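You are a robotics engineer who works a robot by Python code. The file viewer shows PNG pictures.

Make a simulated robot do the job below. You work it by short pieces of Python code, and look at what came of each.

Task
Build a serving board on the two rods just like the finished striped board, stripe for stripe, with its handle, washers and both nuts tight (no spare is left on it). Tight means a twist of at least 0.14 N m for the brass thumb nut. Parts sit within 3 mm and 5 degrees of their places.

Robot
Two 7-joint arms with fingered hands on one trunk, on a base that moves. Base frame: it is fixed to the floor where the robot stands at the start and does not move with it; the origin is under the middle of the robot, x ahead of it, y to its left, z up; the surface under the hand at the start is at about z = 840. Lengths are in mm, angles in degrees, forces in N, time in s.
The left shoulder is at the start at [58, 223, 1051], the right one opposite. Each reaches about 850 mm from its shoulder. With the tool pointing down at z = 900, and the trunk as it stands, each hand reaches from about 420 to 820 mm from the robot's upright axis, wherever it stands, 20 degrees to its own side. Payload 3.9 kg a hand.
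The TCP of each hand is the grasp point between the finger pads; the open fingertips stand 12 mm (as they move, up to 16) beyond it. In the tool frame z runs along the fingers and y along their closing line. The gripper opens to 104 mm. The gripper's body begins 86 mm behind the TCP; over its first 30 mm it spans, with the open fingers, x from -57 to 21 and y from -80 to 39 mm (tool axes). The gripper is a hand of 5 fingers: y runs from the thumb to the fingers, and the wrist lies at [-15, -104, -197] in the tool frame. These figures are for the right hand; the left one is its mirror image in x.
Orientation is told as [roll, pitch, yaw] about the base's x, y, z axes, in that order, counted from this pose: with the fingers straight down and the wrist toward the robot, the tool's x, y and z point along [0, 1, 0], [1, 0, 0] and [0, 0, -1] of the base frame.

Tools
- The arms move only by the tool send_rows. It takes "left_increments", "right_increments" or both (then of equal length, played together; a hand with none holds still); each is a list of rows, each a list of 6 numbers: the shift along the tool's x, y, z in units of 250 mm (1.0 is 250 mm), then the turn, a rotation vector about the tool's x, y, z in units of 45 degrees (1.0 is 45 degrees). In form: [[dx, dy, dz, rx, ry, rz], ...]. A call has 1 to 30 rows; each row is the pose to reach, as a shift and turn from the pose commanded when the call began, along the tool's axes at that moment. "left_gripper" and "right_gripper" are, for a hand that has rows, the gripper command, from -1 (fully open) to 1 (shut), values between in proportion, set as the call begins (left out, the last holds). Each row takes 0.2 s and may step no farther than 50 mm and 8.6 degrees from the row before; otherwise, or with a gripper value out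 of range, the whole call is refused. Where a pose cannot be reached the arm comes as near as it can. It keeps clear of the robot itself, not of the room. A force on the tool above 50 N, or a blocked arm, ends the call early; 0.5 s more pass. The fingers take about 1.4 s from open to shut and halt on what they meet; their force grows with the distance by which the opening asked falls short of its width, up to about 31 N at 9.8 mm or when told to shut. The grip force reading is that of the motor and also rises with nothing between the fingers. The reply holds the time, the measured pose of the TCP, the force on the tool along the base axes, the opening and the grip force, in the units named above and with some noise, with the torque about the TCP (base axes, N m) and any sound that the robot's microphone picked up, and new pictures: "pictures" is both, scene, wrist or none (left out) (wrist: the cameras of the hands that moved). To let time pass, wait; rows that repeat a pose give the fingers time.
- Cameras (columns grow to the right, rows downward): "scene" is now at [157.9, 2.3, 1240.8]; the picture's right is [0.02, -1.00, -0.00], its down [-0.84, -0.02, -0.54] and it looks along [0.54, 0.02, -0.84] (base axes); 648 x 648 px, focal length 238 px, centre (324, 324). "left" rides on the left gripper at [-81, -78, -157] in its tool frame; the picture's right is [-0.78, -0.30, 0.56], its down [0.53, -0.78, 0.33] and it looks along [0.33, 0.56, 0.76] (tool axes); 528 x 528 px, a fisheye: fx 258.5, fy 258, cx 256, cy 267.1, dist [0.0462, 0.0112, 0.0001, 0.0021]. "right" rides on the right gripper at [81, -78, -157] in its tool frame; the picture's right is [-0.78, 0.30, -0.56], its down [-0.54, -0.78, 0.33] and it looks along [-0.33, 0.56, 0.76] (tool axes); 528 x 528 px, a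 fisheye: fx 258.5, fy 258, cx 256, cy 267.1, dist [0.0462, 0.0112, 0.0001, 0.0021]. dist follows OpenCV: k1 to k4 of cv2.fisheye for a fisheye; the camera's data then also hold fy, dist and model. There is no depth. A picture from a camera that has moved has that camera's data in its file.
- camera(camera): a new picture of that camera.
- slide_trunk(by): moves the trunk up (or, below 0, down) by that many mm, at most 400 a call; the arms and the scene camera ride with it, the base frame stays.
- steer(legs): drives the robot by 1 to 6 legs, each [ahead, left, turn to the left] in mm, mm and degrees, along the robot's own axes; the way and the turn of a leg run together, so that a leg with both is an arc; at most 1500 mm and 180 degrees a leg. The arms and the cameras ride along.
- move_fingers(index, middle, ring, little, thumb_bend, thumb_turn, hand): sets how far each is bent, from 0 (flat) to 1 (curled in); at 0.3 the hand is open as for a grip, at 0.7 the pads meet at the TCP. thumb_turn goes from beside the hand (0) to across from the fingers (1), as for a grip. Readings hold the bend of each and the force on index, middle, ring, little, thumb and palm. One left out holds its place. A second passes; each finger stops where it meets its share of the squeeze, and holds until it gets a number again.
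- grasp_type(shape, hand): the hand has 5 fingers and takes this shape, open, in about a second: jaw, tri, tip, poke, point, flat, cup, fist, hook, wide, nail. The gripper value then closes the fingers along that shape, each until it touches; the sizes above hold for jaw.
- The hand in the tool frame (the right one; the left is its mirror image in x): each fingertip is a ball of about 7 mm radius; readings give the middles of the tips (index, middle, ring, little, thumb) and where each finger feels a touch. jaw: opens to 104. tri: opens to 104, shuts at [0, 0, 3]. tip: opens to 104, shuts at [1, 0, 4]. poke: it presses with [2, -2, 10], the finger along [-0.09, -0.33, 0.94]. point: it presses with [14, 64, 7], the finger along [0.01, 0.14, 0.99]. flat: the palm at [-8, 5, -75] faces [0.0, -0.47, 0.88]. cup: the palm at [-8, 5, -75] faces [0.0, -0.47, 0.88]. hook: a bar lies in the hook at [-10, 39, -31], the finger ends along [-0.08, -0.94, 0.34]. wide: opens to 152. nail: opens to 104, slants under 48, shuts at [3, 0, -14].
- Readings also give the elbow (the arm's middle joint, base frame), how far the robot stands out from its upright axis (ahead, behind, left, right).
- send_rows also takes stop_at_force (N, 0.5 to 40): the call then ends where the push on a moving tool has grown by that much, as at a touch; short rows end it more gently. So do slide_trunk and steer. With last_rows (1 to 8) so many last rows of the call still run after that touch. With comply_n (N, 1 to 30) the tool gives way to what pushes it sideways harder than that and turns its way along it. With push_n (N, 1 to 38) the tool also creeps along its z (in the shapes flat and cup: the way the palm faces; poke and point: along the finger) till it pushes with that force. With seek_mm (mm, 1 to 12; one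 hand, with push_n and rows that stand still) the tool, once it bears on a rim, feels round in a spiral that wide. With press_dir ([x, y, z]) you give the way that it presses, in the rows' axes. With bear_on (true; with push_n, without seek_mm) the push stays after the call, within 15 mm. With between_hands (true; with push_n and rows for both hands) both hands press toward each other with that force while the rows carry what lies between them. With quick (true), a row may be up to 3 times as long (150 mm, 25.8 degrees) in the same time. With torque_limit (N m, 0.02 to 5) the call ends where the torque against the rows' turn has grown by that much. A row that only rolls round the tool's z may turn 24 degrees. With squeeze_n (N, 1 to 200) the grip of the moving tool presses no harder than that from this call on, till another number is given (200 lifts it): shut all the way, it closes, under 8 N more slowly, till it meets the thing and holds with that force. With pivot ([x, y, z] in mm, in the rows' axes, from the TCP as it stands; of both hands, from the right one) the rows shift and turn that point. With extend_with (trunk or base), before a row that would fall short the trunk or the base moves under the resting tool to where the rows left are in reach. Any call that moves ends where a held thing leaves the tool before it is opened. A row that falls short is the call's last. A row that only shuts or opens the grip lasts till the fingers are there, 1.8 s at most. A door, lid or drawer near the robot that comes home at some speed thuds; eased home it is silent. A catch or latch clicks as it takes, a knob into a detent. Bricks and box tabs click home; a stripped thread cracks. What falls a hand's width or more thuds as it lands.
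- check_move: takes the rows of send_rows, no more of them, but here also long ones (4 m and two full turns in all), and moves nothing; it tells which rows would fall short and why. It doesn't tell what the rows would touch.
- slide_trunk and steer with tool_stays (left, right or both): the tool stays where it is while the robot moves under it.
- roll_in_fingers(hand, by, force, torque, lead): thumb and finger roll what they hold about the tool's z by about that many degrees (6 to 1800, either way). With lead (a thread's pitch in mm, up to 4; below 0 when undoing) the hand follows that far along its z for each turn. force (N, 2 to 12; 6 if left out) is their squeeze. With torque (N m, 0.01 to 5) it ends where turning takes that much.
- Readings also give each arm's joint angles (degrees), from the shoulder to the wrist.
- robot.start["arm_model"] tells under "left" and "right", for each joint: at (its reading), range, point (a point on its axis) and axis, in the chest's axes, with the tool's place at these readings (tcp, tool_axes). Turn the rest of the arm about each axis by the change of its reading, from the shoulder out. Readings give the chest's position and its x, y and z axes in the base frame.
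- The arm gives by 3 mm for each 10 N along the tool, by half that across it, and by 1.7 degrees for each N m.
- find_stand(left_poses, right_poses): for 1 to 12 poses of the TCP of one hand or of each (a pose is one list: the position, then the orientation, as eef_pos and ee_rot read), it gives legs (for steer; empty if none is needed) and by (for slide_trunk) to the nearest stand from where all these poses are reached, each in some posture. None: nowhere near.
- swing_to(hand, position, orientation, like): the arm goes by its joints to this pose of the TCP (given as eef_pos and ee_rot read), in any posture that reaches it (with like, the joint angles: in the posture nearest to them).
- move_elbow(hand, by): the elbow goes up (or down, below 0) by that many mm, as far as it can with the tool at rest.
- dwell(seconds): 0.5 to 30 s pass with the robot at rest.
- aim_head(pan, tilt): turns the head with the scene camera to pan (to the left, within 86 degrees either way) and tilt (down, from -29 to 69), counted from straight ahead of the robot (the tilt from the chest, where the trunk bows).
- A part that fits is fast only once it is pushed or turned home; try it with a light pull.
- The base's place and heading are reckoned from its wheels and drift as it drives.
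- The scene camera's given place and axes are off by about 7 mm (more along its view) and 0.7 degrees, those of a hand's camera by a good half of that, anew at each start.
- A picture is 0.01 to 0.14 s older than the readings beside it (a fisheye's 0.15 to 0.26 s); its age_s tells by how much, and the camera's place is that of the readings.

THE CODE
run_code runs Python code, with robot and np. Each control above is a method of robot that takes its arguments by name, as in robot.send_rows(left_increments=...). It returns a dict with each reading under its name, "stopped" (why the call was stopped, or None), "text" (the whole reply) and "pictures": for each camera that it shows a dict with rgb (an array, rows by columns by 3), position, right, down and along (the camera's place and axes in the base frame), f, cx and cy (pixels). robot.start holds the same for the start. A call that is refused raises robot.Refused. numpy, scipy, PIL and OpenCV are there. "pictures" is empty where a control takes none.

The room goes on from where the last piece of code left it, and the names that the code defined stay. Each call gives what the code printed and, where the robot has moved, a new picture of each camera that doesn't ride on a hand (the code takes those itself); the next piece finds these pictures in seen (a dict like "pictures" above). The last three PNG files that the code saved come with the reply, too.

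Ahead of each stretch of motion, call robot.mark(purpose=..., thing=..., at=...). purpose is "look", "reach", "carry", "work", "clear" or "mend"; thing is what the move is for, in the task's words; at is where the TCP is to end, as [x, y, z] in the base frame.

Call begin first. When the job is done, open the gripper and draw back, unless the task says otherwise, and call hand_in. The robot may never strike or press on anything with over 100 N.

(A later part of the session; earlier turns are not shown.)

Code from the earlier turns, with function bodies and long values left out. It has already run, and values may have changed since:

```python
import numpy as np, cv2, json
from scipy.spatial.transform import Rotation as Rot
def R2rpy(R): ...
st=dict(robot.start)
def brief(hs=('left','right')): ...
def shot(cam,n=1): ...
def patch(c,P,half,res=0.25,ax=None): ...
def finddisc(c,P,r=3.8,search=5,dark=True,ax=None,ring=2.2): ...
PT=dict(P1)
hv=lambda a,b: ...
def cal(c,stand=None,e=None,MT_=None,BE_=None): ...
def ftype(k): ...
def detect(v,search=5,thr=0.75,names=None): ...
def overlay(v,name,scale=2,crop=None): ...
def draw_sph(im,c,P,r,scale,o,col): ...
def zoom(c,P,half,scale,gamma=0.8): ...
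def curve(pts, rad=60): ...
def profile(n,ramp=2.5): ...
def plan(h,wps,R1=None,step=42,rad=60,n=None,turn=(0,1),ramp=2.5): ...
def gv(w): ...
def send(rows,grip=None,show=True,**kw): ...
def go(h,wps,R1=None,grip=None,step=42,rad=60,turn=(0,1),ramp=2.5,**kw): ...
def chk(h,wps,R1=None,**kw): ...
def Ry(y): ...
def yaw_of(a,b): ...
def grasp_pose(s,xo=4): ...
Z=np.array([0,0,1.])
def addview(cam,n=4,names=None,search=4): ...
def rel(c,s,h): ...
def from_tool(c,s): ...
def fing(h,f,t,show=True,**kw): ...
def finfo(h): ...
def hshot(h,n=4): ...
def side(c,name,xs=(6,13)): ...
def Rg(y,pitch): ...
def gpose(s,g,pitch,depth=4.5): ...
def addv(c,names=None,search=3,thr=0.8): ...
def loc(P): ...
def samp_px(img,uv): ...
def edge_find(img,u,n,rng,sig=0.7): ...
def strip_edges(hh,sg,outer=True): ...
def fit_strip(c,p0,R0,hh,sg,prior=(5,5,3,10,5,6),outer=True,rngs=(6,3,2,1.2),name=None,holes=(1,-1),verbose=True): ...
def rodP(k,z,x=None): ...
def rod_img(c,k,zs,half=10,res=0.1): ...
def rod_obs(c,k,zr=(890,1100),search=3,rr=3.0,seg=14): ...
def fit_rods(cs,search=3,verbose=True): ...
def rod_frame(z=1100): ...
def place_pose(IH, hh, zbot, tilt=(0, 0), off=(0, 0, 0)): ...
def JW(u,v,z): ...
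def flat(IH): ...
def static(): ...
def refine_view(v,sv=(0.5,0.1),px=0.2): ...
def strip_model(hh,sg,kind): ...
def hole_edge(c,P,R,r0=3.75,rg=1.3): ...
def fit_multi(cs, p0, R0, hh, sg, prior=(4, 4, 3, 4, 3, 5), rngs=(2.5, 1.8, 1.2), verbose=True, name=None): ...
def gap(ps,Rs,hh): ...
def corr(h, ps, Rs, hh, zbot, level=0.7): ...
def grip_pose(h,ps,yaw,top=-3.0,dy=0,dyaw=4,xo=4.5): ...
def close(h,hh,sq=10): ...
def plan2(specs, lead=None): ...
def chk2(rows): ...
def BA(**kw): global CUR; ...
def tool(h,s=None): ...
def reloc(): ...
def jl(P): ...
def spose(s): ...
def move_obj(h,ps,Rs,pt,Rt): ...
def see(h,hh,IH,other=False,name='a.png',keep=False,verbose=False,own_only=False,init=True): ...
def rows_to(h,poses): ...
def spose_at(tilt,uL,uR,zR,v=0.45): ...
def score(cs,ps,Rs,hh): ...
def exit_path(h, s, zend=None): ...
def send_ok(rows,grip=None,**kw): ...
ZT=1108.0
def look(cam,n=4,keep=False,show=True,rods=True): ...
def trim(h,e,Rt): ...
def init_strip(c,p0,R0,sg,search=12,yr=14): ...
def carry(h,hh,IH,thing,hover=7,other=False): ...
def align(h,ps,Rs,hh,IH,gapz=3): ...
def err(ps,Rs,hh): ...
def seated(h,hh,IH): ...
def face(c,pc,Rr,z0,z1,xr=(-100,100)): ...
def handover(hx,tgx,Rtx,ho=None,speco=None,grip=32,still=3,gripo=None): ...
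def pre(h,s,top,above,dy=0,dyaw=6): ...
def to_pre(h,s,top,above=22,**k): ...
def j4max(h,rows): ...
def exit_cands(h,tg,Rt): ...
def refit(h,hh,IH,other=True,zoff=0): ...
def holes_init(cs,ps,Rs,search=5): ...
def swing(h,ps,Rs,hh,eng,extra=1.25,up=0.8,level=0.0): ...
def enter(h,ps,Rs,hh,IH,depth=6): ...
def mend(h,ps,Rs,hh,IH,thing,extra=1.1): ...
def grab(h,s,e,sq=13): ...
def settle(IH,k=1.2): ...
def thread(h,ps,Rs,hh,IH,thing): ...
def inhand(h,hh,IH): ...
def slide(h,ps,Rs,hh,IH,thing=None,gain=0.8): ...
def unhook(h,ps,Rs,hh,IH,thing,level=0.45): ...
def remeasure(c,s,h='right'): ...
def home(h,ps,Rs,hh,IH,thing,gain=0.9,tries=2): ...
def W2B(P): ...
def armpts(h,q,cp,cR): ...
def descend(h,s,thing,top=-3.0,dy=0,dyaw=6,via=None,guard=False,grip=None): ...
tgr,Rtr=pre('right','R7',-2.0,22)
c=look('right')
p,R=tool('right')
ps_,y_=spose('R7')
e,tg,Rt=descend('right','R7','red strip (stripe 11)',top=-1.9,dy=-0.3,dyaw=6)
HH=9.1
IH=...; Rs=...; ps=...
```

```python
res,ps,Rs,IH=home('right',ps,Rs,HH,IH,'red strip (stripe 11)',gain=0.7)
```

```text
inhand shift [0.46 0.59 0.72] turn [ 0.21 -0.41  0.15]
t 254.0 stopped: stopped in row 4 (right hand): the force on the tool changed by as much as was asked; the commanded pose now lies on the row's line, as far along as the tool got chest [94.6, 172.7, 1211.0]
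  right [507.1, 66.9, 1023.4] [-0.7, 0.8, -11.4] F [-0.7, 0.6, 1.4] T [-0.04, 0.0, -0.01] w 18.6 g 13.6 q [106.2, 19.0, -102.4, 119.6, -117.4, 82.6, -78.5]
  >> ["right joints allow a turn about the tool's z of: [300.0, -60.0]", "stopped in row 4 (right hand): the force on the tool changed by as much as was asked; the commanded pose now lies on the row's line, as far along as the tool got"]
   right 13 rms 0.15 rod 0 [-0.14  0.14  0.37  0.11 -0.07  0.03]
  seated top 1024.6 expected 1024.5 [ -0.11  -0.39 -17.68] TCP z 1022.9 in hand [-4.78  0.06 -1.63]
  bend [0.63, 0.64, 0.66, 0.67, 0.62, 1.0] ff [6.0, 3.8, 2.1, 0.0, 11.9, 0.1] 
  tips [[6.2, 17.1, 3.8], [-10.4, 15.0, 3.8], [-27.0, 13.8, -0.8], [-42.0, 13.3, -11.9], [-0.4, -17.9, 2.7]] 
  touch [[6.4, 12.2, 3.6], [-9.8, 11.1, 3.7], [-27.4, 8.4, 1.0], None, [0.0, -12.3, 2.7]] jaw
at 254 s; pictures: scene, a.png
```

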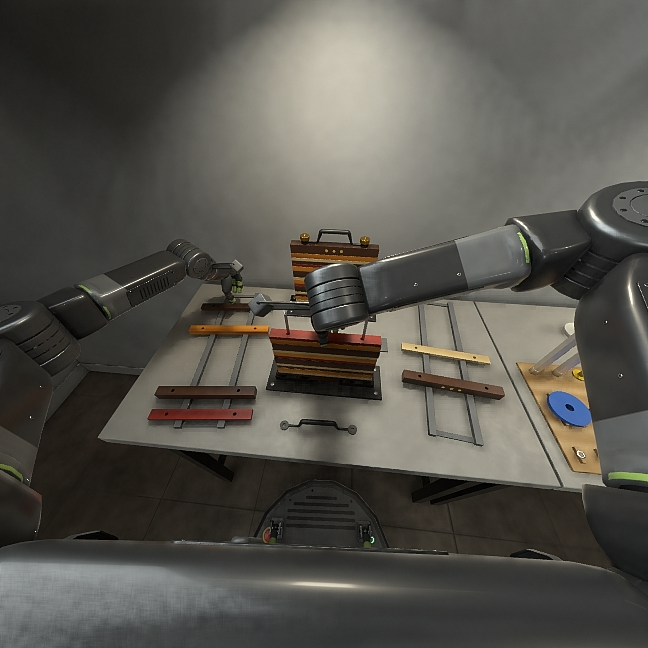

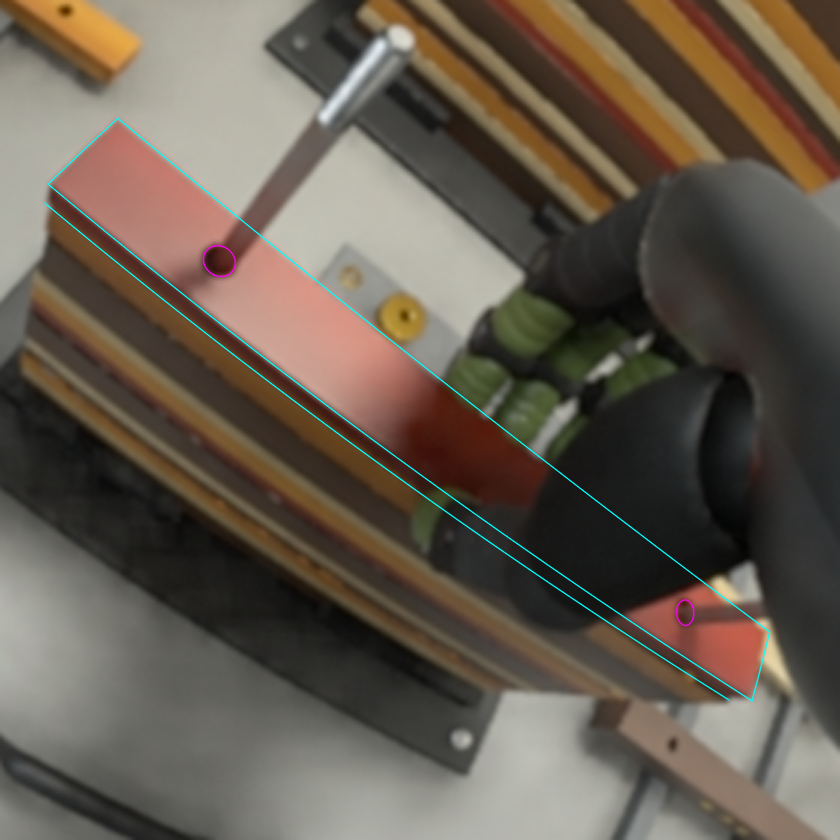

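```python
STACK=1024.6
TRAYV=[look('right',n=8,rods=False)]
tgr,Rtr=pre('right','R5',-2.0,50)
robot.mark(purpose='clear',thing='red strip (stripe 11)',at=tgr.round(1).tolist())
sp=to_pre('left','L7',-2.0,above=18,dy=0)
r=handover('right',tgr,Rtr,'left',sp,grip=31)
c=look('left',n=8);TRAYV.append(c);p,R=tool('left');ps_,y_=spose('L7');print(R.T@(ps_-p),R2rpy(R),y_)
a=remeasure(c,'L7','left');print(PT['L7a'],a[0])
```

```text
right 13 rms 0.15 rod 0 [-0.16  0.15  0.36  0.11 -0.06  0.03]
exit path 0 21
t 259.9 stopped: None chest [93.3, 168.6, 1207.5]
  right [502.8, -284.8, 911.0] [0.2, 0.0, -18.2] F [-0.2, 0.2, 0.6] T [0.01, -0.01, 0.0] w 30.2 g 0.0 q [92.5, 69.2, -110.1, 109.6, -130.1, 49.3, -117.6]
  left [822.0, 284.8, 880.7] [0.2, -0.1, -19.1] F [-0.7, -0.3, 1.4] T [0.0, 0.02, 0.02] w 32.3 g 0.1 q [75.0, 40.1, -85.2, 64.0, 64.6, -45.3, 27.6]
  >> ["left joints allow a turn about the tool's z of: [50.0, -90.0]", "right joints allow a turn about the tool's z of: [320.0, -30.0]"]
   left 4 rms 0.32 rod 0 [ 0.64  0.92 -0.12 -0.08 -0.04  0.04]
[ 6.35 -0.33 15.93] [  0.28  -0.04 -19.24] -12.840469786136778
L7 moved [-0.15 -0.49  0.1 ] 0.16381724093267813
[839.97 368.   864.27] [821.67 289.92 864.16]
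at 260 s; pictures: scene, a.png
```

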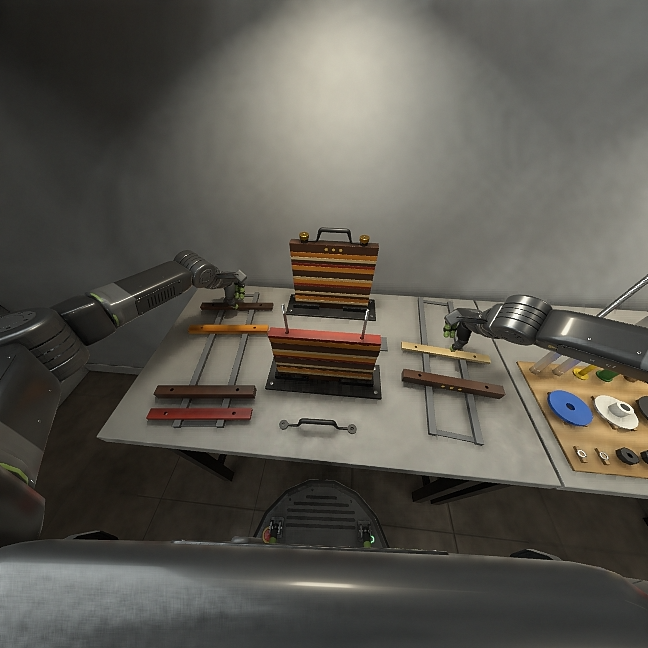

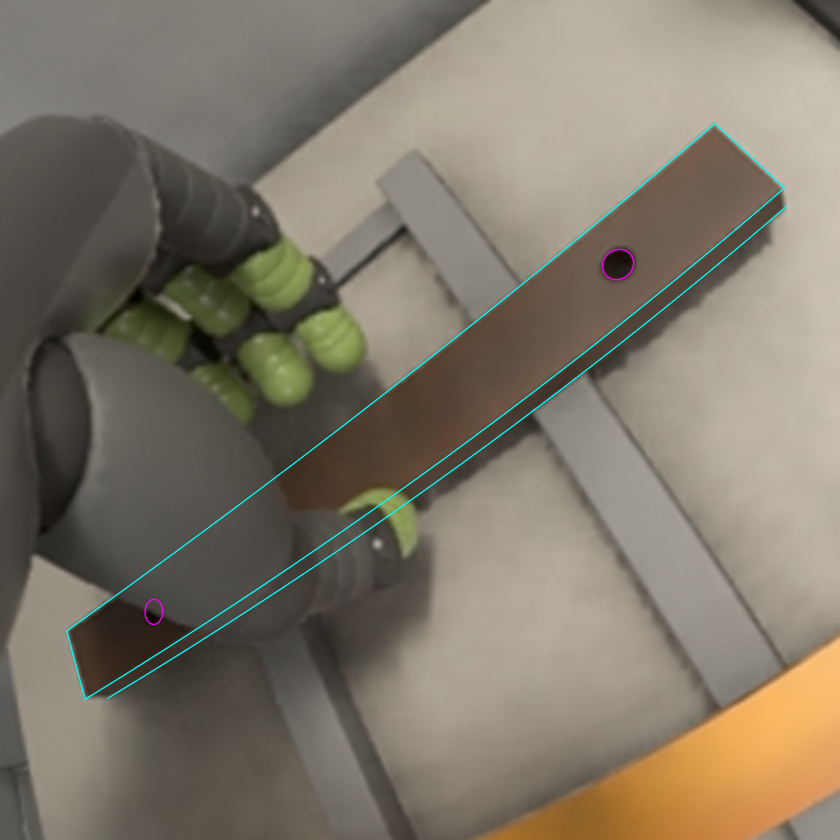

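```python
p0,y=spose('L7')
ps,Rs=fit_multi([(c,'own')],p0,Ry(y),9.2,-1,verbose=True,prior=(4,4,3,0.3,0.1,4),rngs=(2.5,1.8,1.2))
p,R=tool('left');print(ps,R.T@(ps-p),p)
```

```text
fit [-0.18 -0.3   0.49 -0.01  0.04 -0.18] sd [0.12 0.25 0.44 0.3  0.11 0.08]
     own bias [-0.11  0.34 -0.02] mad 0.10 holes [-0.16  0.03]
[821.85 289.85 863.77] [ 6.14 -0.61 16.42] [820.36 283.79 880.16]
at 260 s; pictures: none, as the robot has not moved
```

```python
e,tg,Rt=descend('left','L7','thin dark strip (stripe 12)',top=-2.5,dy=0.3,dyaw=6)
if not st['stopped'] and np.linalg.norm(e[:2])<2.6 and abs(e[2])<1.0: ps,Rs,IH=grab('left','L7',e,sq=13)
```

```text
t 260.9 stopped: None chest [93.2, 168.5, 1207.5]
  left [819.2, 287.0, 861.9] [-0.2, 0.0, -18.5] F [0.8, -0.2, -0.2] T [0.04, 0.01, 0.0] w 32.3 g 0.0 q [73.0, 39.5, -85.0, 62.6, 64.0, -43.5, 28.0]
  >> ["left joints allow a turn about the tool's z of: [50.0, -90.0]"]
  bend [0.58, 0.58, 0.58, 0.58, 0.57, 1.0] ff [0.1, 0.0, 0.1, 0.0, 0.0, 0.0] 
  tips [[-5.6, 23.2, 3.8], [11.3, 23.1, 4.0], [26.8, 23.1, 0.5], [42.1, 24.7, -12.0], [-0.9, -24.6, 2.8]] 
  touch None jaw
   left 3 rms 0.18 rod 0 [ 0.75 -0.6   0.16 -0.04 -0.02  0.15]
  off target (x,y,z tool) [-1.63 -1.39  0.15] [ 0.08 -0.09 -0.09]
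t 262.3 stopped: None chest [93.1, 168.6, 1207.5]
  left [819.4, 287.2, 862.2] [-0.2, 0.0, -18.5] F [0.3, -0.3, -0.3] T [-0.04, -0.04, -0.01] w 19.1 g 13.1 q [73.0, 39.5, -85.0, 62.6, 64.0, -43.4, 28.0]
  >> ["left joints allow a turn about the tool's z of: [50.0, -90.0]"]
  bend [0.63, 0.64, 0.66, 0.67, 0.61, 1.0] ff [6.8, 2.4, 1.9, 0.1, 11.2, 0.1] 
  tips [[-5.8, 15.7, 4.3], [11.2, 15.4, 3.6], [28.0, 13.3, -0.2], [42.8, 12.4, -11.8], [-1.1, -18.0, 2.2]] 
  touch [[-6.3, 12.4, 4.0], [10.1, 9.6, 3.7], [27.5, 7.1, 0.3], None, [1.0, -12.6, 3.4]] jaw
   left 3 rms 0.21 rod 0 [ 1.19 -0.2   0.56 -0.01 -0.    0.16]
  strip [820.01 290.06 863.93] [  0.27   0.35 -11.43] gap(v,u,z) L,R [ 314.5   220.13 -252.89  315.47  238.22 -253.66] 
  in hand [ 5.33 -0.37 -2.71] [ 0.3   0.36 -7.34]
at 262 s; pictures: scene, a.png
```

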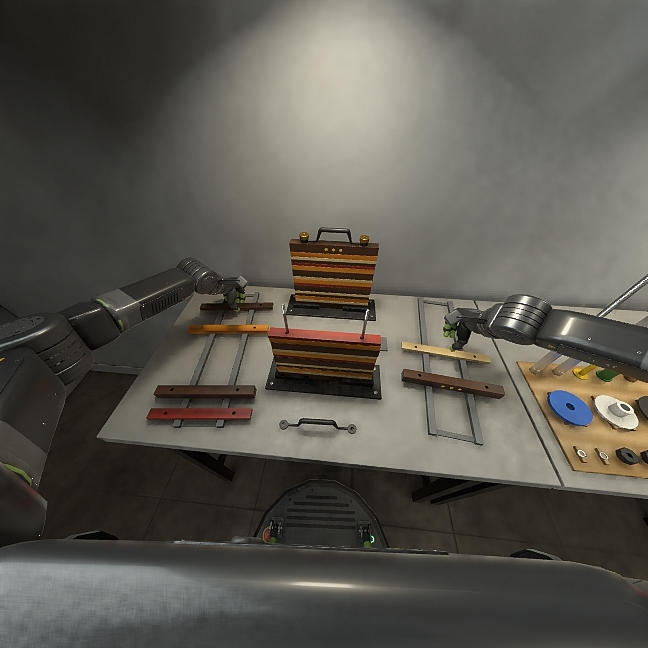

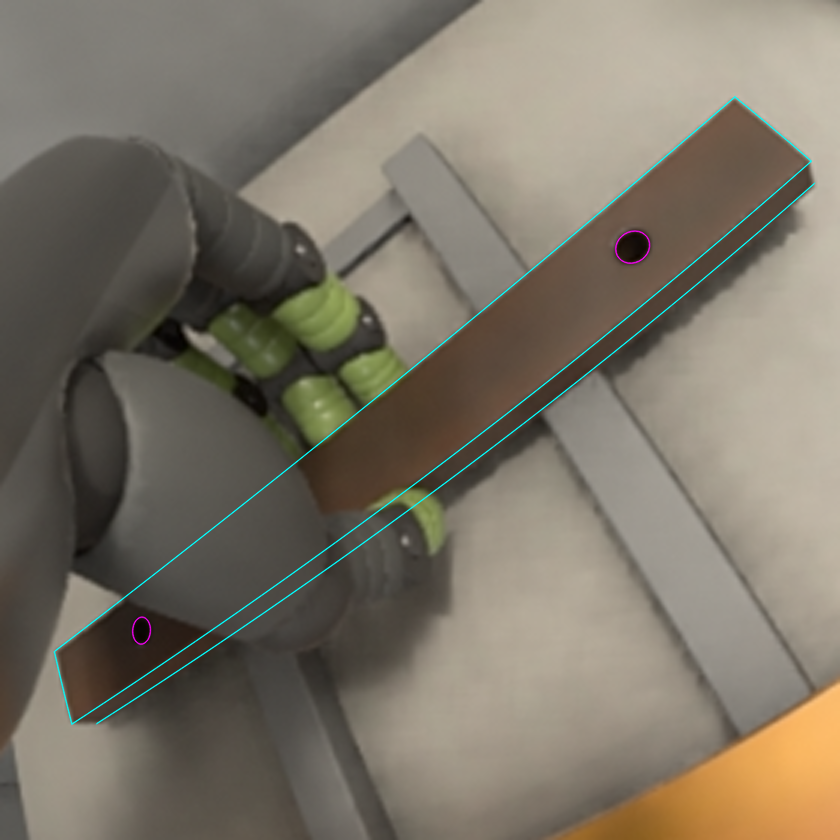

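```python
HH=9.2
ps,Rs,IH=carry('left',HH,settle(IH,1.0),'thin dark strip (stripe 12)')
ok=False
if gap(ps,Rs,HH)[:,2].min()>3 and err(ps,Rs,HH)<6: ps,Rs,IH,ok=thread('left',ps,Rs,HH,IH,'')
```

```text
t 267.1 stopped: None chest [92.5, 168.2, 1205.8]
  left [504.8, 57.3, 1122.5] [-0.1, 0.1, -24.5] F [0.3, 0.0, -0.5] T [-0.01, -0.01, 0.0] w 18.3 g 12.8 q [104.3, 22.0, -81.2, 116.7, 70.2, -93.0, 83.3]
  >> ["left joints allow a turn about the tool's z of: [220.0, -130.0]"]
  bend [0.64, 0.64, 0.67, 0.67, 0.62, 1.0] ff [7.6, 2.0, 2.7, 0.1, 12.2, 0.0] 
  tips [[-5.8, 15.7, 4.3], [11.2, 15.4, 3.6], [28.6, 12.1, -0.4], [42.8, 12.4, -11.8], [0.3, -19.2, 3.7]] 
  touch [[-6.7, 11.6, 4.0], [10.0, 9.3, 4.2], [26.8, 8.0, 0.1], None, [1.1, -14.6, 3.2]] jaw
   left 12 rms 0.08 rod 5 [ 0.71 -0.78  0.5   0.01 -0.    0.  ]
   scene 14 rms 0.12 rod 5 [ 0.17 -0.09  0.06 -0.02 -0.    0.01]
  fit [-0.    0.24  0.18  0.24  0.25  0.41] sd [0.1  0.15 0.23 0.95 0.13 0.08]
     own bias [ 0.04  0.29 -0.04] mad 0.06 holes [ 0.07  0.01  0.06 -0.01]
     scene bias [0.02 0.51 0.06] mad 0.15 holes [-0.06 -0.14  0.03  0.  ]
  strip [ 505.57   61.12 1124.53] [  0.54   0.62 -17.57] gap(v,u,z) L,R [ 0.46 -0.07  8.07  0.4   0.9   6.58] 
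  in hand [ 5.76 -0.75 -2.54] [ 0.55  0.59 -7.09]
t 268.5 stopped: None chest [92.5, 168.2, 1205.8]
  left [506.0, 57.6, 1108.5] [0.1, -0.3, -25.0] F [0.2, 0.0, -1.1] T [0.0, -0.03, 0.0] w 18.3 g 12.9 q [102.9, 22.3, -82.4, 117.8, 68.0, -92.1, 83.8]
  >> ["left joints allow a turn about the tool's z of: [220.0, -130.0]"]
   left 13 rms 0.10 rod 6 [ 0.87 -0.48 -0.18  0.05 -0.03 -0.04]
  fit [-0.    0.01  0.01  0.01 -0.    0.  ] sd [0.26 0.17 0.25 1.21 0.21 0.13]
     own bias [ 0.01  0.89 -0.05] mad 0.11 holes [-0.01 -0.09]
     scene bias [0.05 0.43 0.01] mad 0.13 holes [-0.15 -0.09]
  strip [ 506.19   61.61 1111.15] [  0.46   0.1  -18.23] gap(v,u,z) L,R [ 1.11  1.37 -5.41  1.05  0.52 -6.69] 
  in hand [ 5.9  -0.85 -2.77] [ 0.5   0.39 -6.92]
  ENTER ok dtilt -0.2
at 269 s; pictures: scene, a.png
```

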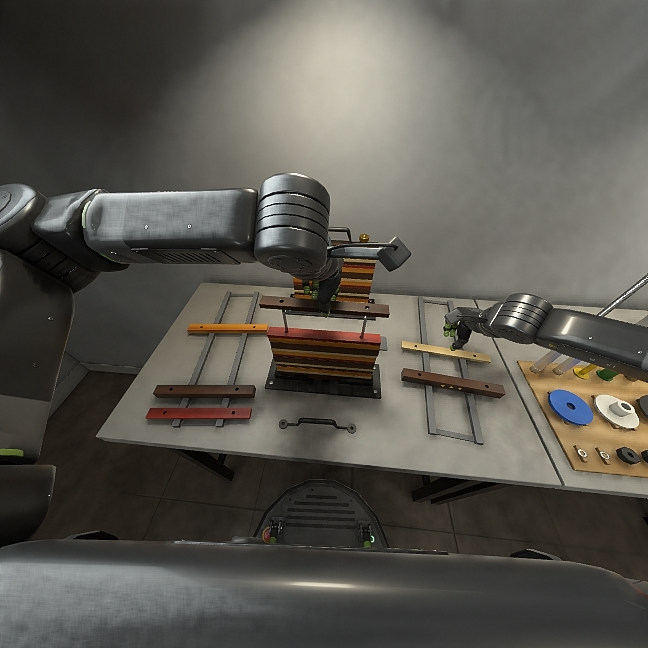

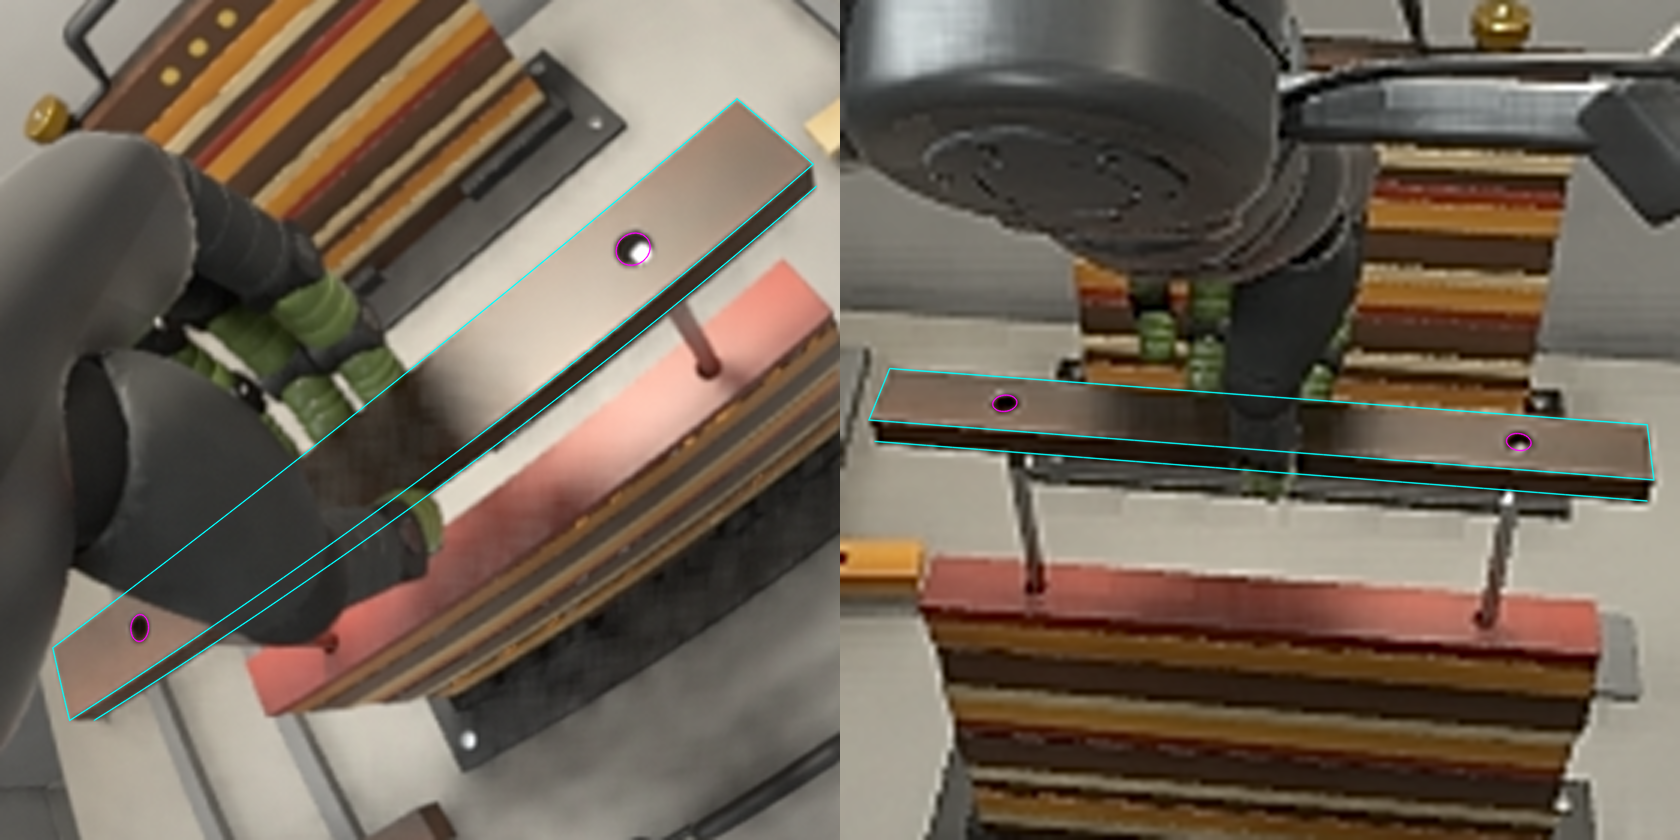

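```python
res,ps,Rs,IH=home('left',ps,Rs,HH,IH,'thin dark strip (stripe 12)',gain=0.6)
```

```text
inhand shift [ 0.13 -0.16 -0.11] turn [ 0.1  -0.25  0.2 ]
t 272.7 stopped: stopped in row 5 (left hand): the force on the tool changed by as much as was asked; the commanded pose now lies on the row's line, as far along as the tool got chest [92.6, 168.2, 1205.5]
  left [503.9, 55.3, 1031.9] [-0.4, -0.3, -24.5] F [-0.6, 0.4, 2.0] T [-0.01, -0.02, 0.01] w 18.1 g 12.9 q [95.4, 22.5, -89.5, 120.9, 57.1, -88.5, 89.0]
  >> ["left joints allow a turn about the tool's z of: [230.0, -100.0]", "stopped in row 5 (left hand): the force on the tool changed by as much as was asked; the commanded pose now lies on the row's line, as far along as the tool got"]
   left 14 rms 0.09 rod 0 [-0.39  0.3   0.1   0.03 -0.09 -0.05]
  seated top 1035.4 expected 1033.8 [ -0.54   1.41 -18.65] TCP z 1032.1 in hand [ 6.34 -0.98 -3.38]
  bend [0.64, 0.63, 0.66, 0.67, 0.62, 1.0] ff [7.7, 1.5, 3.0, 0.0, 12.2, 0.1] 
  tips [[-5.8, 15.7, 4.3], [11.3, 14.6, 4.9], [27.5, 13.3, 0.6], [42.8, 12.4, -11.8], [0.3, -19.2, 3.7]] 
  touch [[-7.2, 11.0, 3.6], [9.7, 11.0, 5.2], [25.7, 8.3, -0.4], None, [1.0, -12.8, 2.8]] jaw
at 273 s; pictures: scene, a.png
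```

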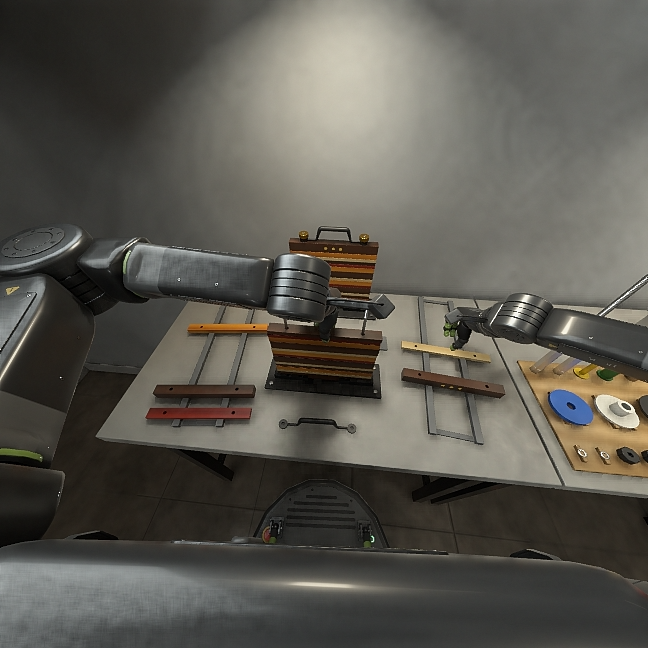

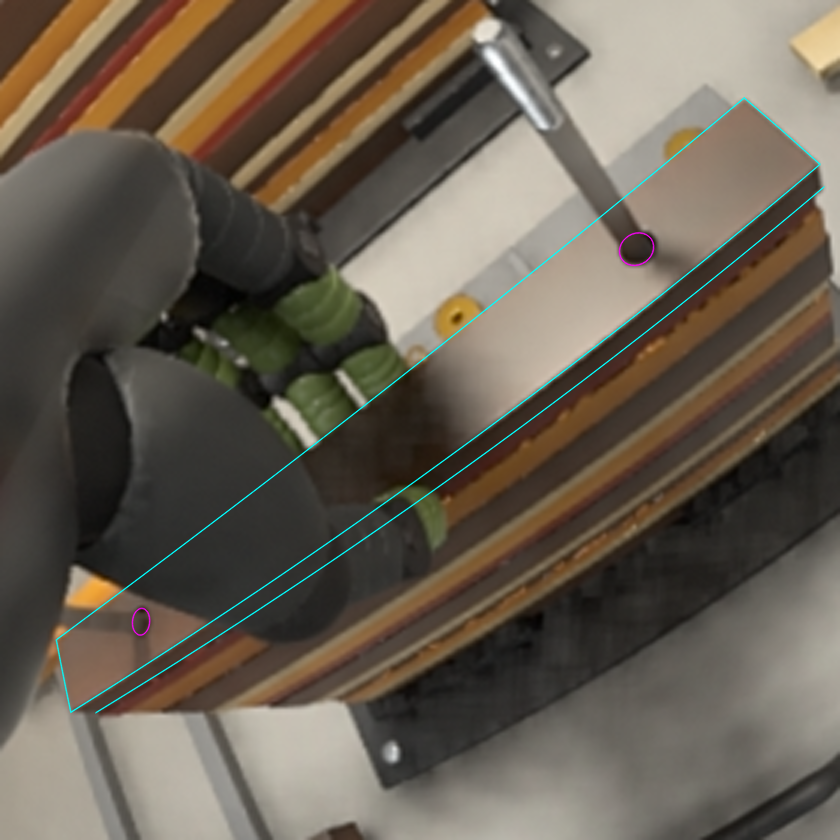

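```python
STACK=1035.3
TRAYV.append(look('left',n=8,rods=False))
tgl,Rtl=pre('left','L6',-5,50)
robot.mark(purpose='clear',thing='thin dark strip (stripe 12)',at=tgl.round(1).tolist())
sp=to_pre('right','R5',-2.0,above=18,dy=0)
r=handover('left',tgl,Rtl,'right',sp,grip=31)
c=look('right',n=8);TRAYV.append(c);p,R=tool('right');ps_,y_=spose('R5');print(R.T@(ps_-p),R2rpy(R),y_)
a=remeasure(c,'R5','right')
e,tg,Rt=descend('right','R5','cream strip (stripe 13)',top=-2.0,dy=0,dyaw=6)
if not st['stopped'] and np.linalg.norm(e[:2])<2.6 and abs(e[2])<1.0: ps,Rs,IH=grab('right','R5',e,sq=13)
```

```text
left 14 rms 0.09 rod 0 [-0.39  0.31  0.1   0.03 -0.09 -0.05]
exit path 0 20
t 278.3 stopped: None chest [92.9, 171.3, 1207.5]
  left [720.0, 308.0, 911.1] [0.0, 0.1, -18.8] F [-0.6, 0.1, -0.1] T [0.0, -0.02, -0.02] w 31.4 g 0.0 q [76.6, 57.2, -87.6, 96.4, 55.2, -52.4, 46.0]
  right [504.2, -284.5, 879.8] [0.2, -0.1, -18.2] F [0.0, -0.2, 0.3] T [0.04, 0.04, 0.0] w 30.2 g 0.1 q [87.4, 67.5, -109.5, 107.1, -134.6, 46.5, -114.5]
  >> ["left joints allow a turn about the tool's z of: [120.0, -160.0]", "right joints allow a turn about the tool's z of: [320.0, -20.0]"]
   right 5 rms 0.13 rod 0 [-0.68  0.58  0.64  0.05 -0.   -0.13]
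[-5.33 -0.77 15.94] [  0.14  -0.09 -18.23] -24.56077301342967
R5 moved [-0.07  0.1   0.12] 0.04499869033286785
t 279.2 stopped: None chest [92.9, 171.3, 1207.5]
  right [501.7, -284.6, 861.7] [-0.3, 0.0, -18.6] F [0.4, 0.9, 0.2] T [0.0, -0.03, 0.01] w 30.2 g 0.0 q [84.9, 66.5, -109.7, 106.1, -137.9, 45.8, -111.7]
  >> ["right joints allow a turn about the tool's z of: [320.0, -20.0]"]
  bend [0.58, 0.58, 0.58, 0.58, 0.58, 1.0] ff [0.0, 0.1, 0.1, 0.0, 0.0, 0.0] 
  tips [[6.5, 22.5, 4.5], [-11.0, 23.2, 4.1], [-26.7, 23.5, 0.1], [-41.7, 25.1, -11.6], [-0.2, -24.8, 2.9]] 
  touch None jaw
   right 5 rms 0.13 rod 0 [ 0.06 -0.47  1.19  0.05  0.06 -0.03]
  off target (x,y,z tool) [-0.41 -0.26 -0.26] [-0.06 -0.35  0.17]
t 280.8 stopped: None chest [92.9, 171.3, 1207.5]
  right [501.7, -284.4, 861.2] [-0.3, 0.0, -18.7] F [0.6, 0.3, 0.5] T [-0.03, -0.01, 0.01] w 19.4 g 13.5 q [84.9, 66.4, -109.7, 106.1, -138.0, 45.8, -111.7]
  >> ["right joints allow a turn about the tool's z of: [320.0, -20.0]"]
  bend [0.62, 0.63, 0.65, 0.67, 0.63, 1.0] ff [7.1, 2.9, 2.0, 0.1, 11.8, 0.0] 
  tips [[6.1, 17.8, 4.1], [-11.6, 15.5, 3.4], [-28.7, 14.6, -0.5], [-42.2, 14.0, -12.2], [1.1, -16.8, 3.0]] 
  touch [[6.1, 13.9, 5.0], [-9.2, 11.5, 3.9], [-27.5, 8.3, 0.0], None, [0.4, -12.0, 3.6]] jaw
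   right 4 rms 0.12 rod 0 [-0.1  -0.32  1.15  0.09  0.01 -0.11]
  strip [ 500.2  -290.37  862.44] [ -0.06  -0.26 -27.69] gap(v,u,z) L,R [-336.88  117.2  -254.84 -334.63   90.06 -254.67] 
  in hand [-4.72  1.24 -1.93] [-0.19  0.26  8.96]
at 281 s; pictures: scene, a.png
```

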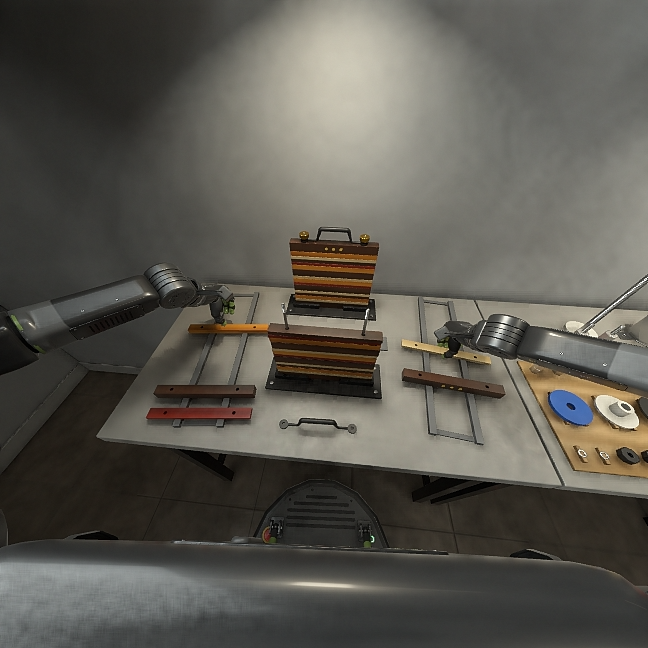

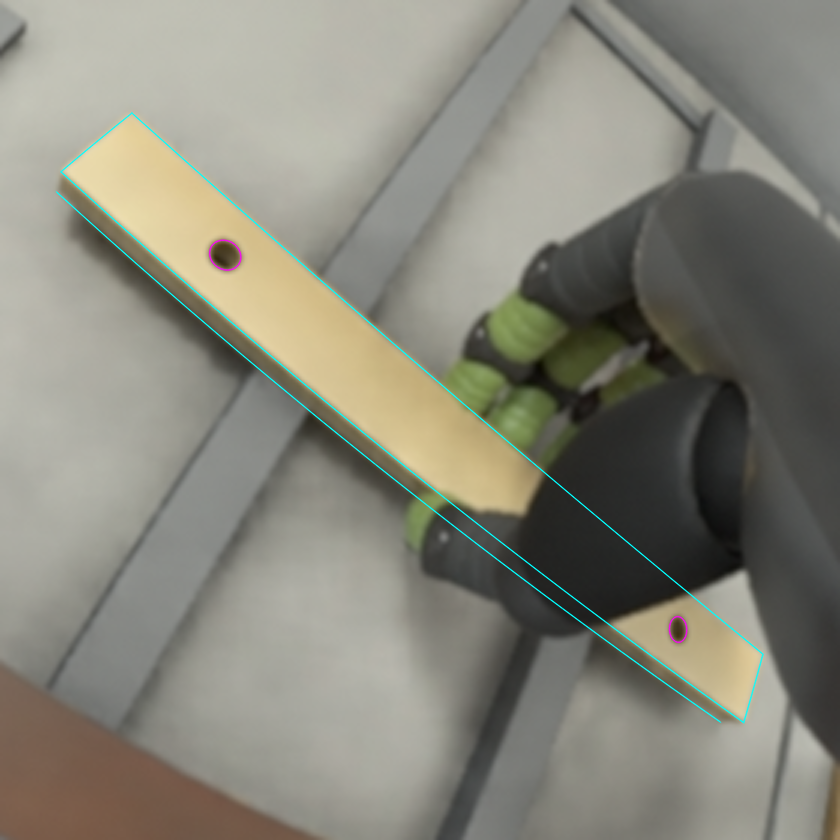

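```python
HH=9.1
ps,Rs,IH=carry('right',HH,settle(IH,1.6),'cream strip (stripe 13)')
ok=False
if gap(ps,Rs,HH)[:,2].min()>3 and err(ps,Rs,HH)<6: ps,Rs,IH,ok=thread('right',ps,Rs,HH,IH,'')
```

```text
t 284.9 stopped: None chest [93.4, 171.7, 1206.6]
  right [507.1, 66.4, 1123.8] [0.1, 0.3, -10.5] F [0.0, -0.8, 0.9] T [-0.16, 0.03, 0.03] w 19.3 g 13.1 q [116.1, 21.5, -92.8, 116.5, -103.2, 86.1, -87.6]
  >> ["right joints allow a turn about the tool's z of: [310.0, -60.0]"]
  bend [0.62, 0.62, 0.67, 0.67, 0.63, 1.0] ff [6.5, 3.5, 6.4, 0.0, 11.8, 0.0] 
  tips [[6.1, 17.8, 4.1], [-10.8, 16.8, 3.5], [-26.9, 12.0, -0.8], [-42.2, 14.0, -12.2], [-1.7, -15.4, 2.4]] 
  touch [[5.7, 13.2, 2.6], [-11.2, 11.8, 4.2], [-27.4, 9.8, 4.9], None, [-1.1, -10.7, 3.0]] jaw
   right 12 rms 0.10 rod 4 [ 0.44  0.82 -0.02  0.09 -0.02  0.06]
   scene 12 rms 0.08 rod 4 [ 0.28 -0.03 -0.06 -0.   -0.01  0.  ]
  fit [ 0.13  0.82  1.93  5.94  4.72 -3.03] sd [0.11 0.29 0.42 1.16 0.14 0.13]
     own bias [ 0.04 -0.46  0.01] mad 0.06 holes [-0.08 -0.09]
     scene bias [ 0.01 -0.06  0.01] mad 0.13 holes [ 0.07  0.07  0.11 -0.13]
  strip [ 506.32   59.53 1123.76] [  5.32   5.87 -16.19] gap(v,u,z) L,R [-0.45 -0.89 14.13  0.2   2.43 -0.63] 
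  in hand [-5.45  1.86  0.  ] [5.37 5.43 5.8 ]
at 285 s; pictures: scene, a.png
```

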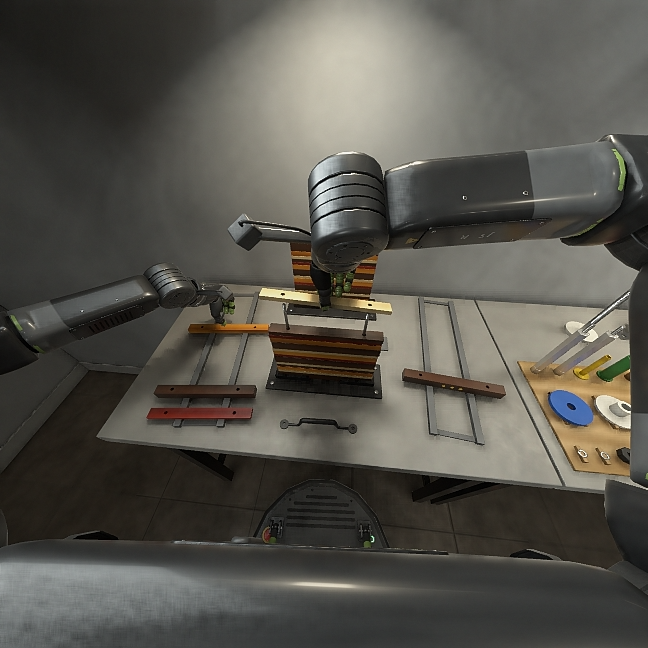

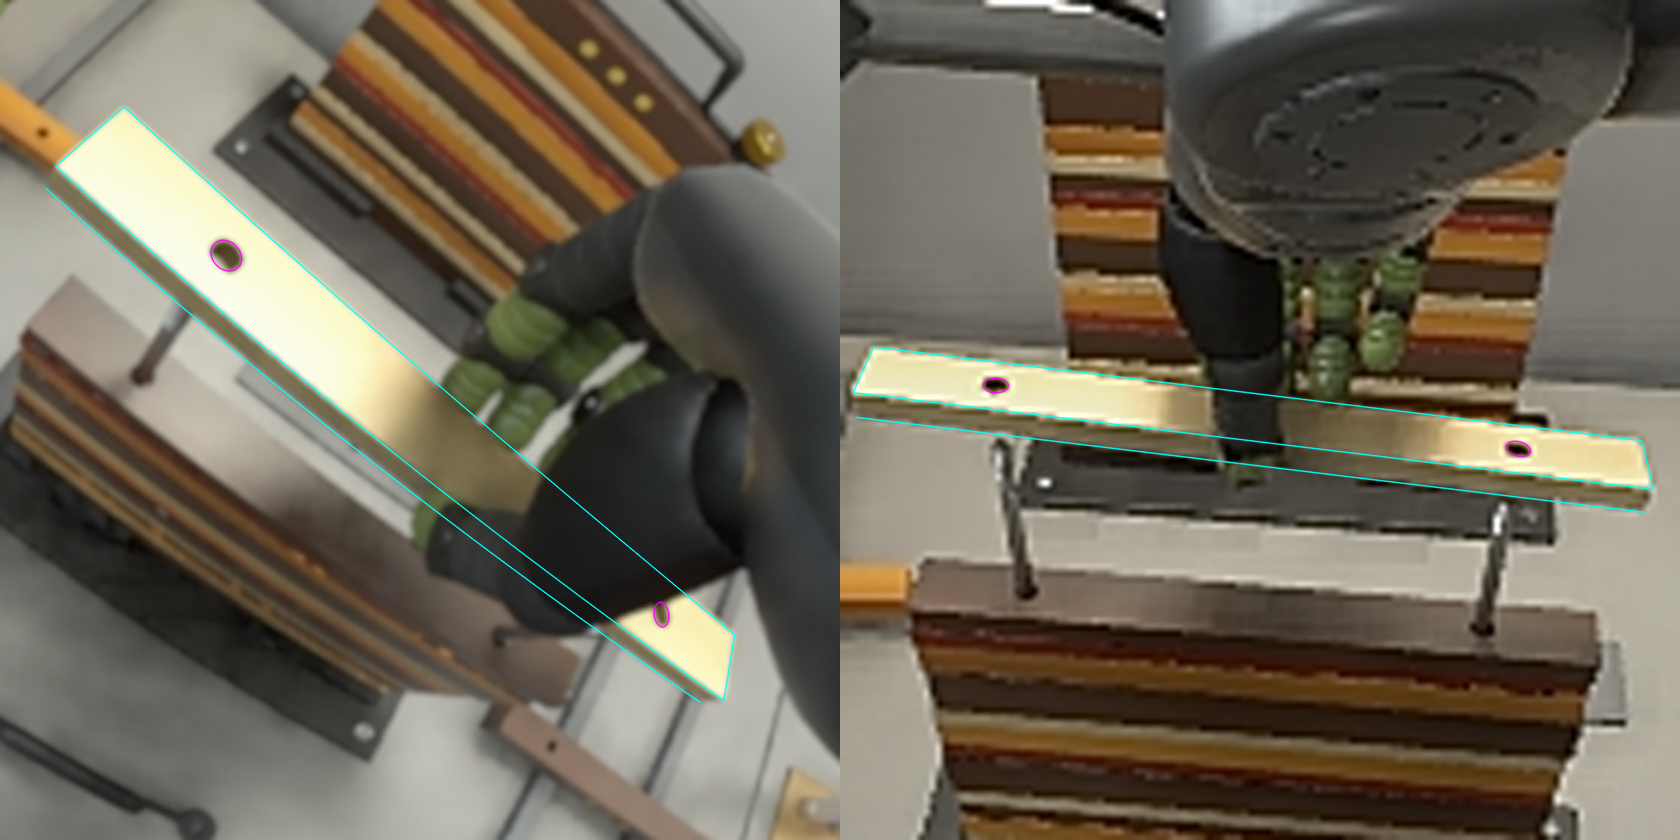

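```python
def pose_holes(h,ps,Rs,hh,zL,zR,rollfrac=0.8):
    # tool pose that puts the underside holes on the rod axes at heights zL,zR
    m,y=rod_frame();Rj=Ry(y);A=np.r_[rodP('L',ZT)[0][:2],zL];B=np.r_[rodP('R',ZT)[0][:2],zR]
    x=(A-B)/np.linalg.norm(A-B);yv=Rj[:,1];z=np.cross(x,yv);R0=np.c_[x,yv,z]
    roll=Rot.from_matrix(Rj.T@Rs).as_rotvec()[0];Rt=R0@Rot.from_rotvec([roll*(1-rollfrac),0,0]).as_matrix()
    return move_obj(h,ps,Rs,(A+B)/2-Rt[:,2]*hh,Rt)
p1,R1_=pose_holes('right',ps,Rs,HH,ZT+8,ZT-0.3)
print(p1-tool('right')[0],R2rpy(R1_))
robot.mark(purpose='mend',thing='cream strip (stripe 13)',at=p1.round(1).tolist())
rows=plan('right',[p1],R1_,n=4,ramp=1.2);r=send_ok({'right':rows+[rows[-1]]*3});finfo('right')
ps,Rs,IH,cs=refit('right',HH,IH,other=False)
```

```text
[-1.15  0.92 -3.23] [ -2.62  -4.21 -12.09]
t 287.2 stopped: None chest [93.4, 171.6, 1206.6]
  right [505.7, 66.9, 1120.0] [-2.4, -4.2, -11.7] F [0.2, 0.9, -0.7] T [0.0, 0.01, -0.01] w 18.7 g 13.1 q [117.3, 19.3, -94.6, 118.9, -107.2, 88.7, -83.0]
  >> ["right joints allow a turn about the tool's z of: [300.0, -70.0]"]
  bend [0.62, 0.62, 0.67, 0.67, 0.63, 1.0] ff [6.6, 4.0, 2.3, 0.1, 11.4, 0.0] 
  tips [[6.1, 17.8, 4.1], [-10.8, 16.8, 3.5], [-27.2, 12.0, -0.1], [-42.2, 14.0, -12.2], [-1.5, -16.3, 2.7]] 
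  touch [[5.6, 11.8, 4.3], [-10.2, 11.3, 3.8], [-27.9, 9.8, 6.0], None, [-0.4, -10.4, 2.9]] jaw
   right 12 rms 0.17 rod 4 [ 0.04  0.95 -0.23  0.    0.06  0.04]
  fit [ 0.02 -0.1  -0.13 -0.35  0.    0.  ] sd [0.14 0.48 0.67 1.56 0.19 0.13]
     own bias [-0.33 -0.48  0.07] mad 0.05 holes [ 0.38 -0.04]
     scene bias [-0.05 -0.35 -0.24] mad 0.12 holes [-0.1   0.19  0.07  0.12]
  strip [ 503.4    59.83 1121.37] [  6.46  -2.26 -17.08] gap(v,u,z) L,R [-1.01 -2.33 13.33 -0.04  0.72 -4.65] 
  in hand [-5.92  1.16 -1.1 ] [1.8  8.58 5.24]
at 287 s; pictures: scene, a.png
```

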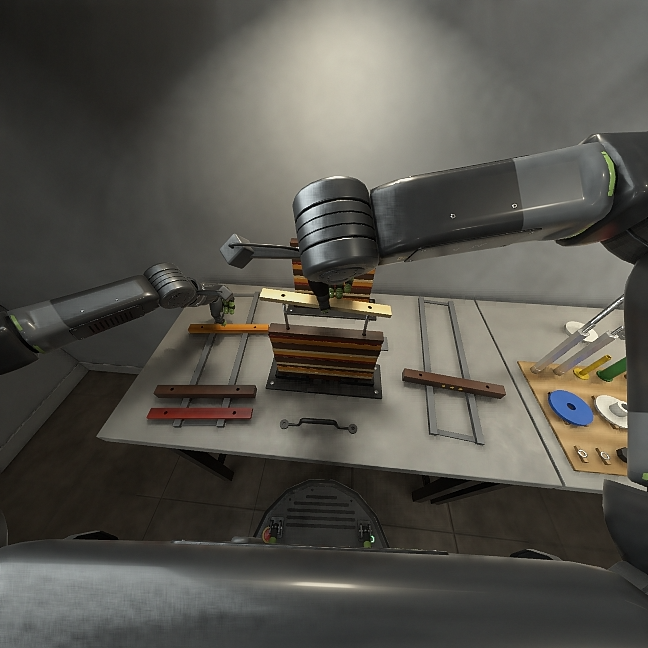

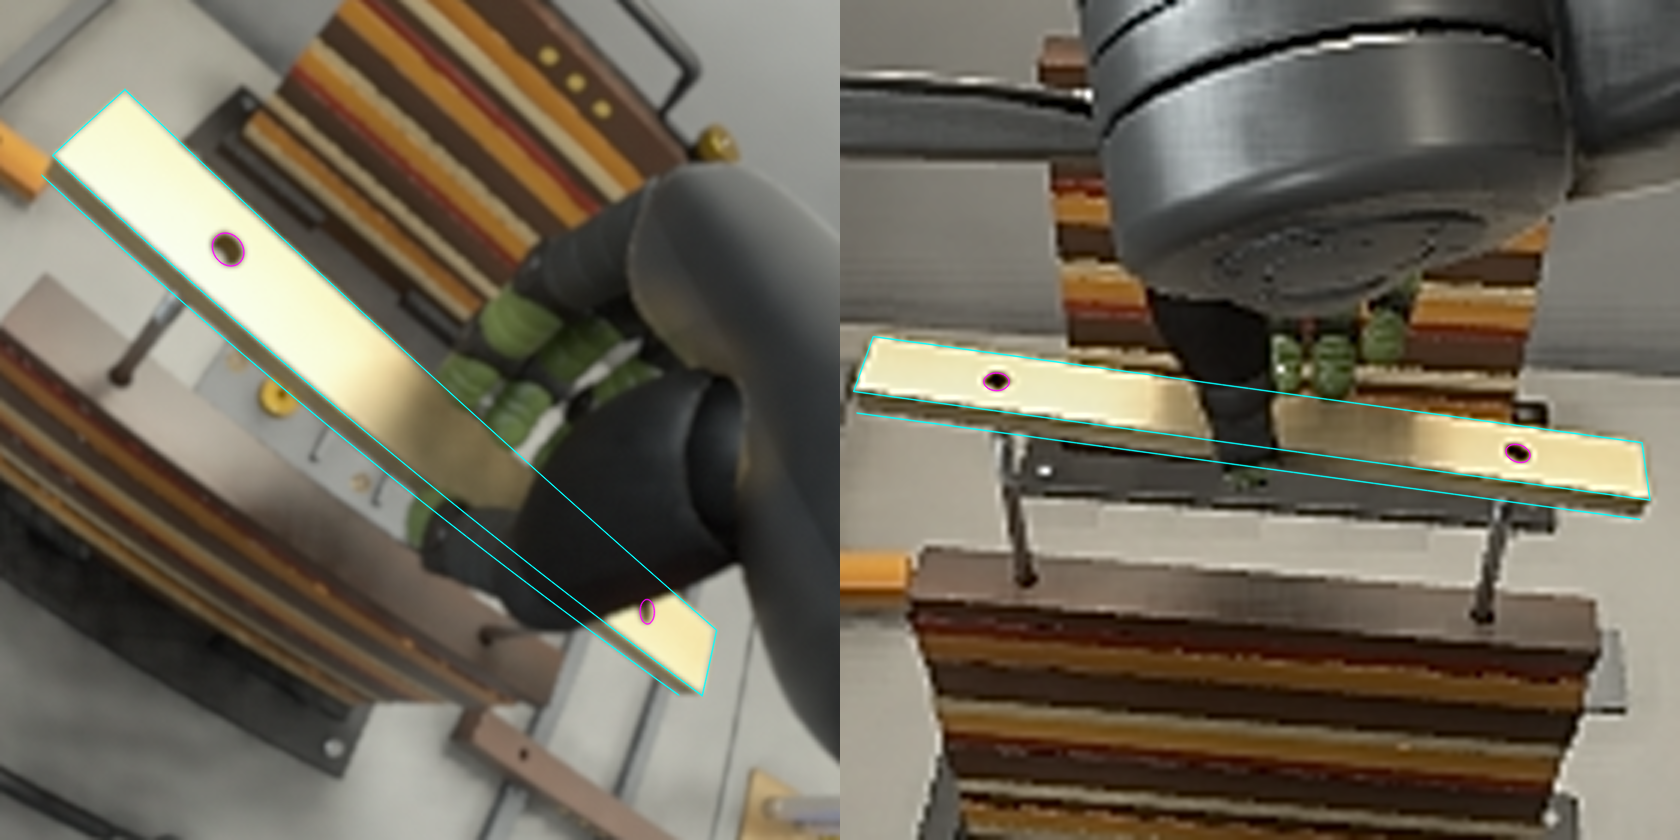

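```python
p1,R1_=pose_holes('right',ps,Rs,HH,ZT+2.5,ZT-6,rollfrac=0.5)
print(p1-tool('right')[0],R2rpy(R1_))
rows=plan('right',[p1],R1_,n=4,ramp=1.2);r=send_ok({'right':rows+[rows[-1]]*3});finfo('right')
ps,Rs,IH,cs=refit('right',HH,IH,other=False)
```

```text
[ 1.3   0.64 -6.35] [ -5.72  -2.78 -12.71]
t 288.7 stopped: None chest [93.5, 171.7, 1206.6]
  right [506.7, 67.7, 1112.4] [-5.7, -2.8, -12.5] F [0.5, 0.9, -1.3] T [-0.01, 0.0, -0.02] w 18.6 g 12.9 q [117.3, 16.6, -95.8, 116.4, -105.7, 90.7, -83.9]
  >> ["right joints allow a turn about the tool's z of: [300.0, -70.0]"]
  bend [0.62, 0.62, 0.67, 0.67, 0.63, 1.0] ff [6.7, 3.8, 1.8, 0.0, 11.3, 0.0] 
  tips [[6.1, 17.8, 4.1], [-10.8, 16.8, 3.5], [-27.2, 12.0, -0.1], [-42.2, 14.0, -12.2], [0.1, -15.5, 2.9]] 
  touch [[5.9, 13.1, 4.2], [-10.8, 12.4, 4.1], [-28.4, 10.3, 5.5], None, [-1.0, -9.8, 3.6]] jaw
   right 11 rms 0.09 rod 3 [ 0.48  0.17  0.39 -0.05  0.11 -0.05]
  fit [-0.    0.02  0.02  0.08  0.   -0.  ] sd [0.11 0.41 0.53 1.26 0.15 0.11]
     own bias [ 0.07 -0.35 -0.05] mad 0.07 holes [ 0.03 -0.13]
     scene bias [-0.07 -0.04  0.15] mad 0.13 holes [ 0.2  -0.03  0.2   0.08]
  strip [ 505.83   60.19 1113.36] [  2.62  -0.44 -18.71] gap(v,u,z) L,R [-0.1   2.19 -0.07  0.01  0.07 -7.39] 
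  in hand [-5.65  1.69 -0.11] [2.53 8.27 5.96]
at 289 s; pictures: scene, a.png
```

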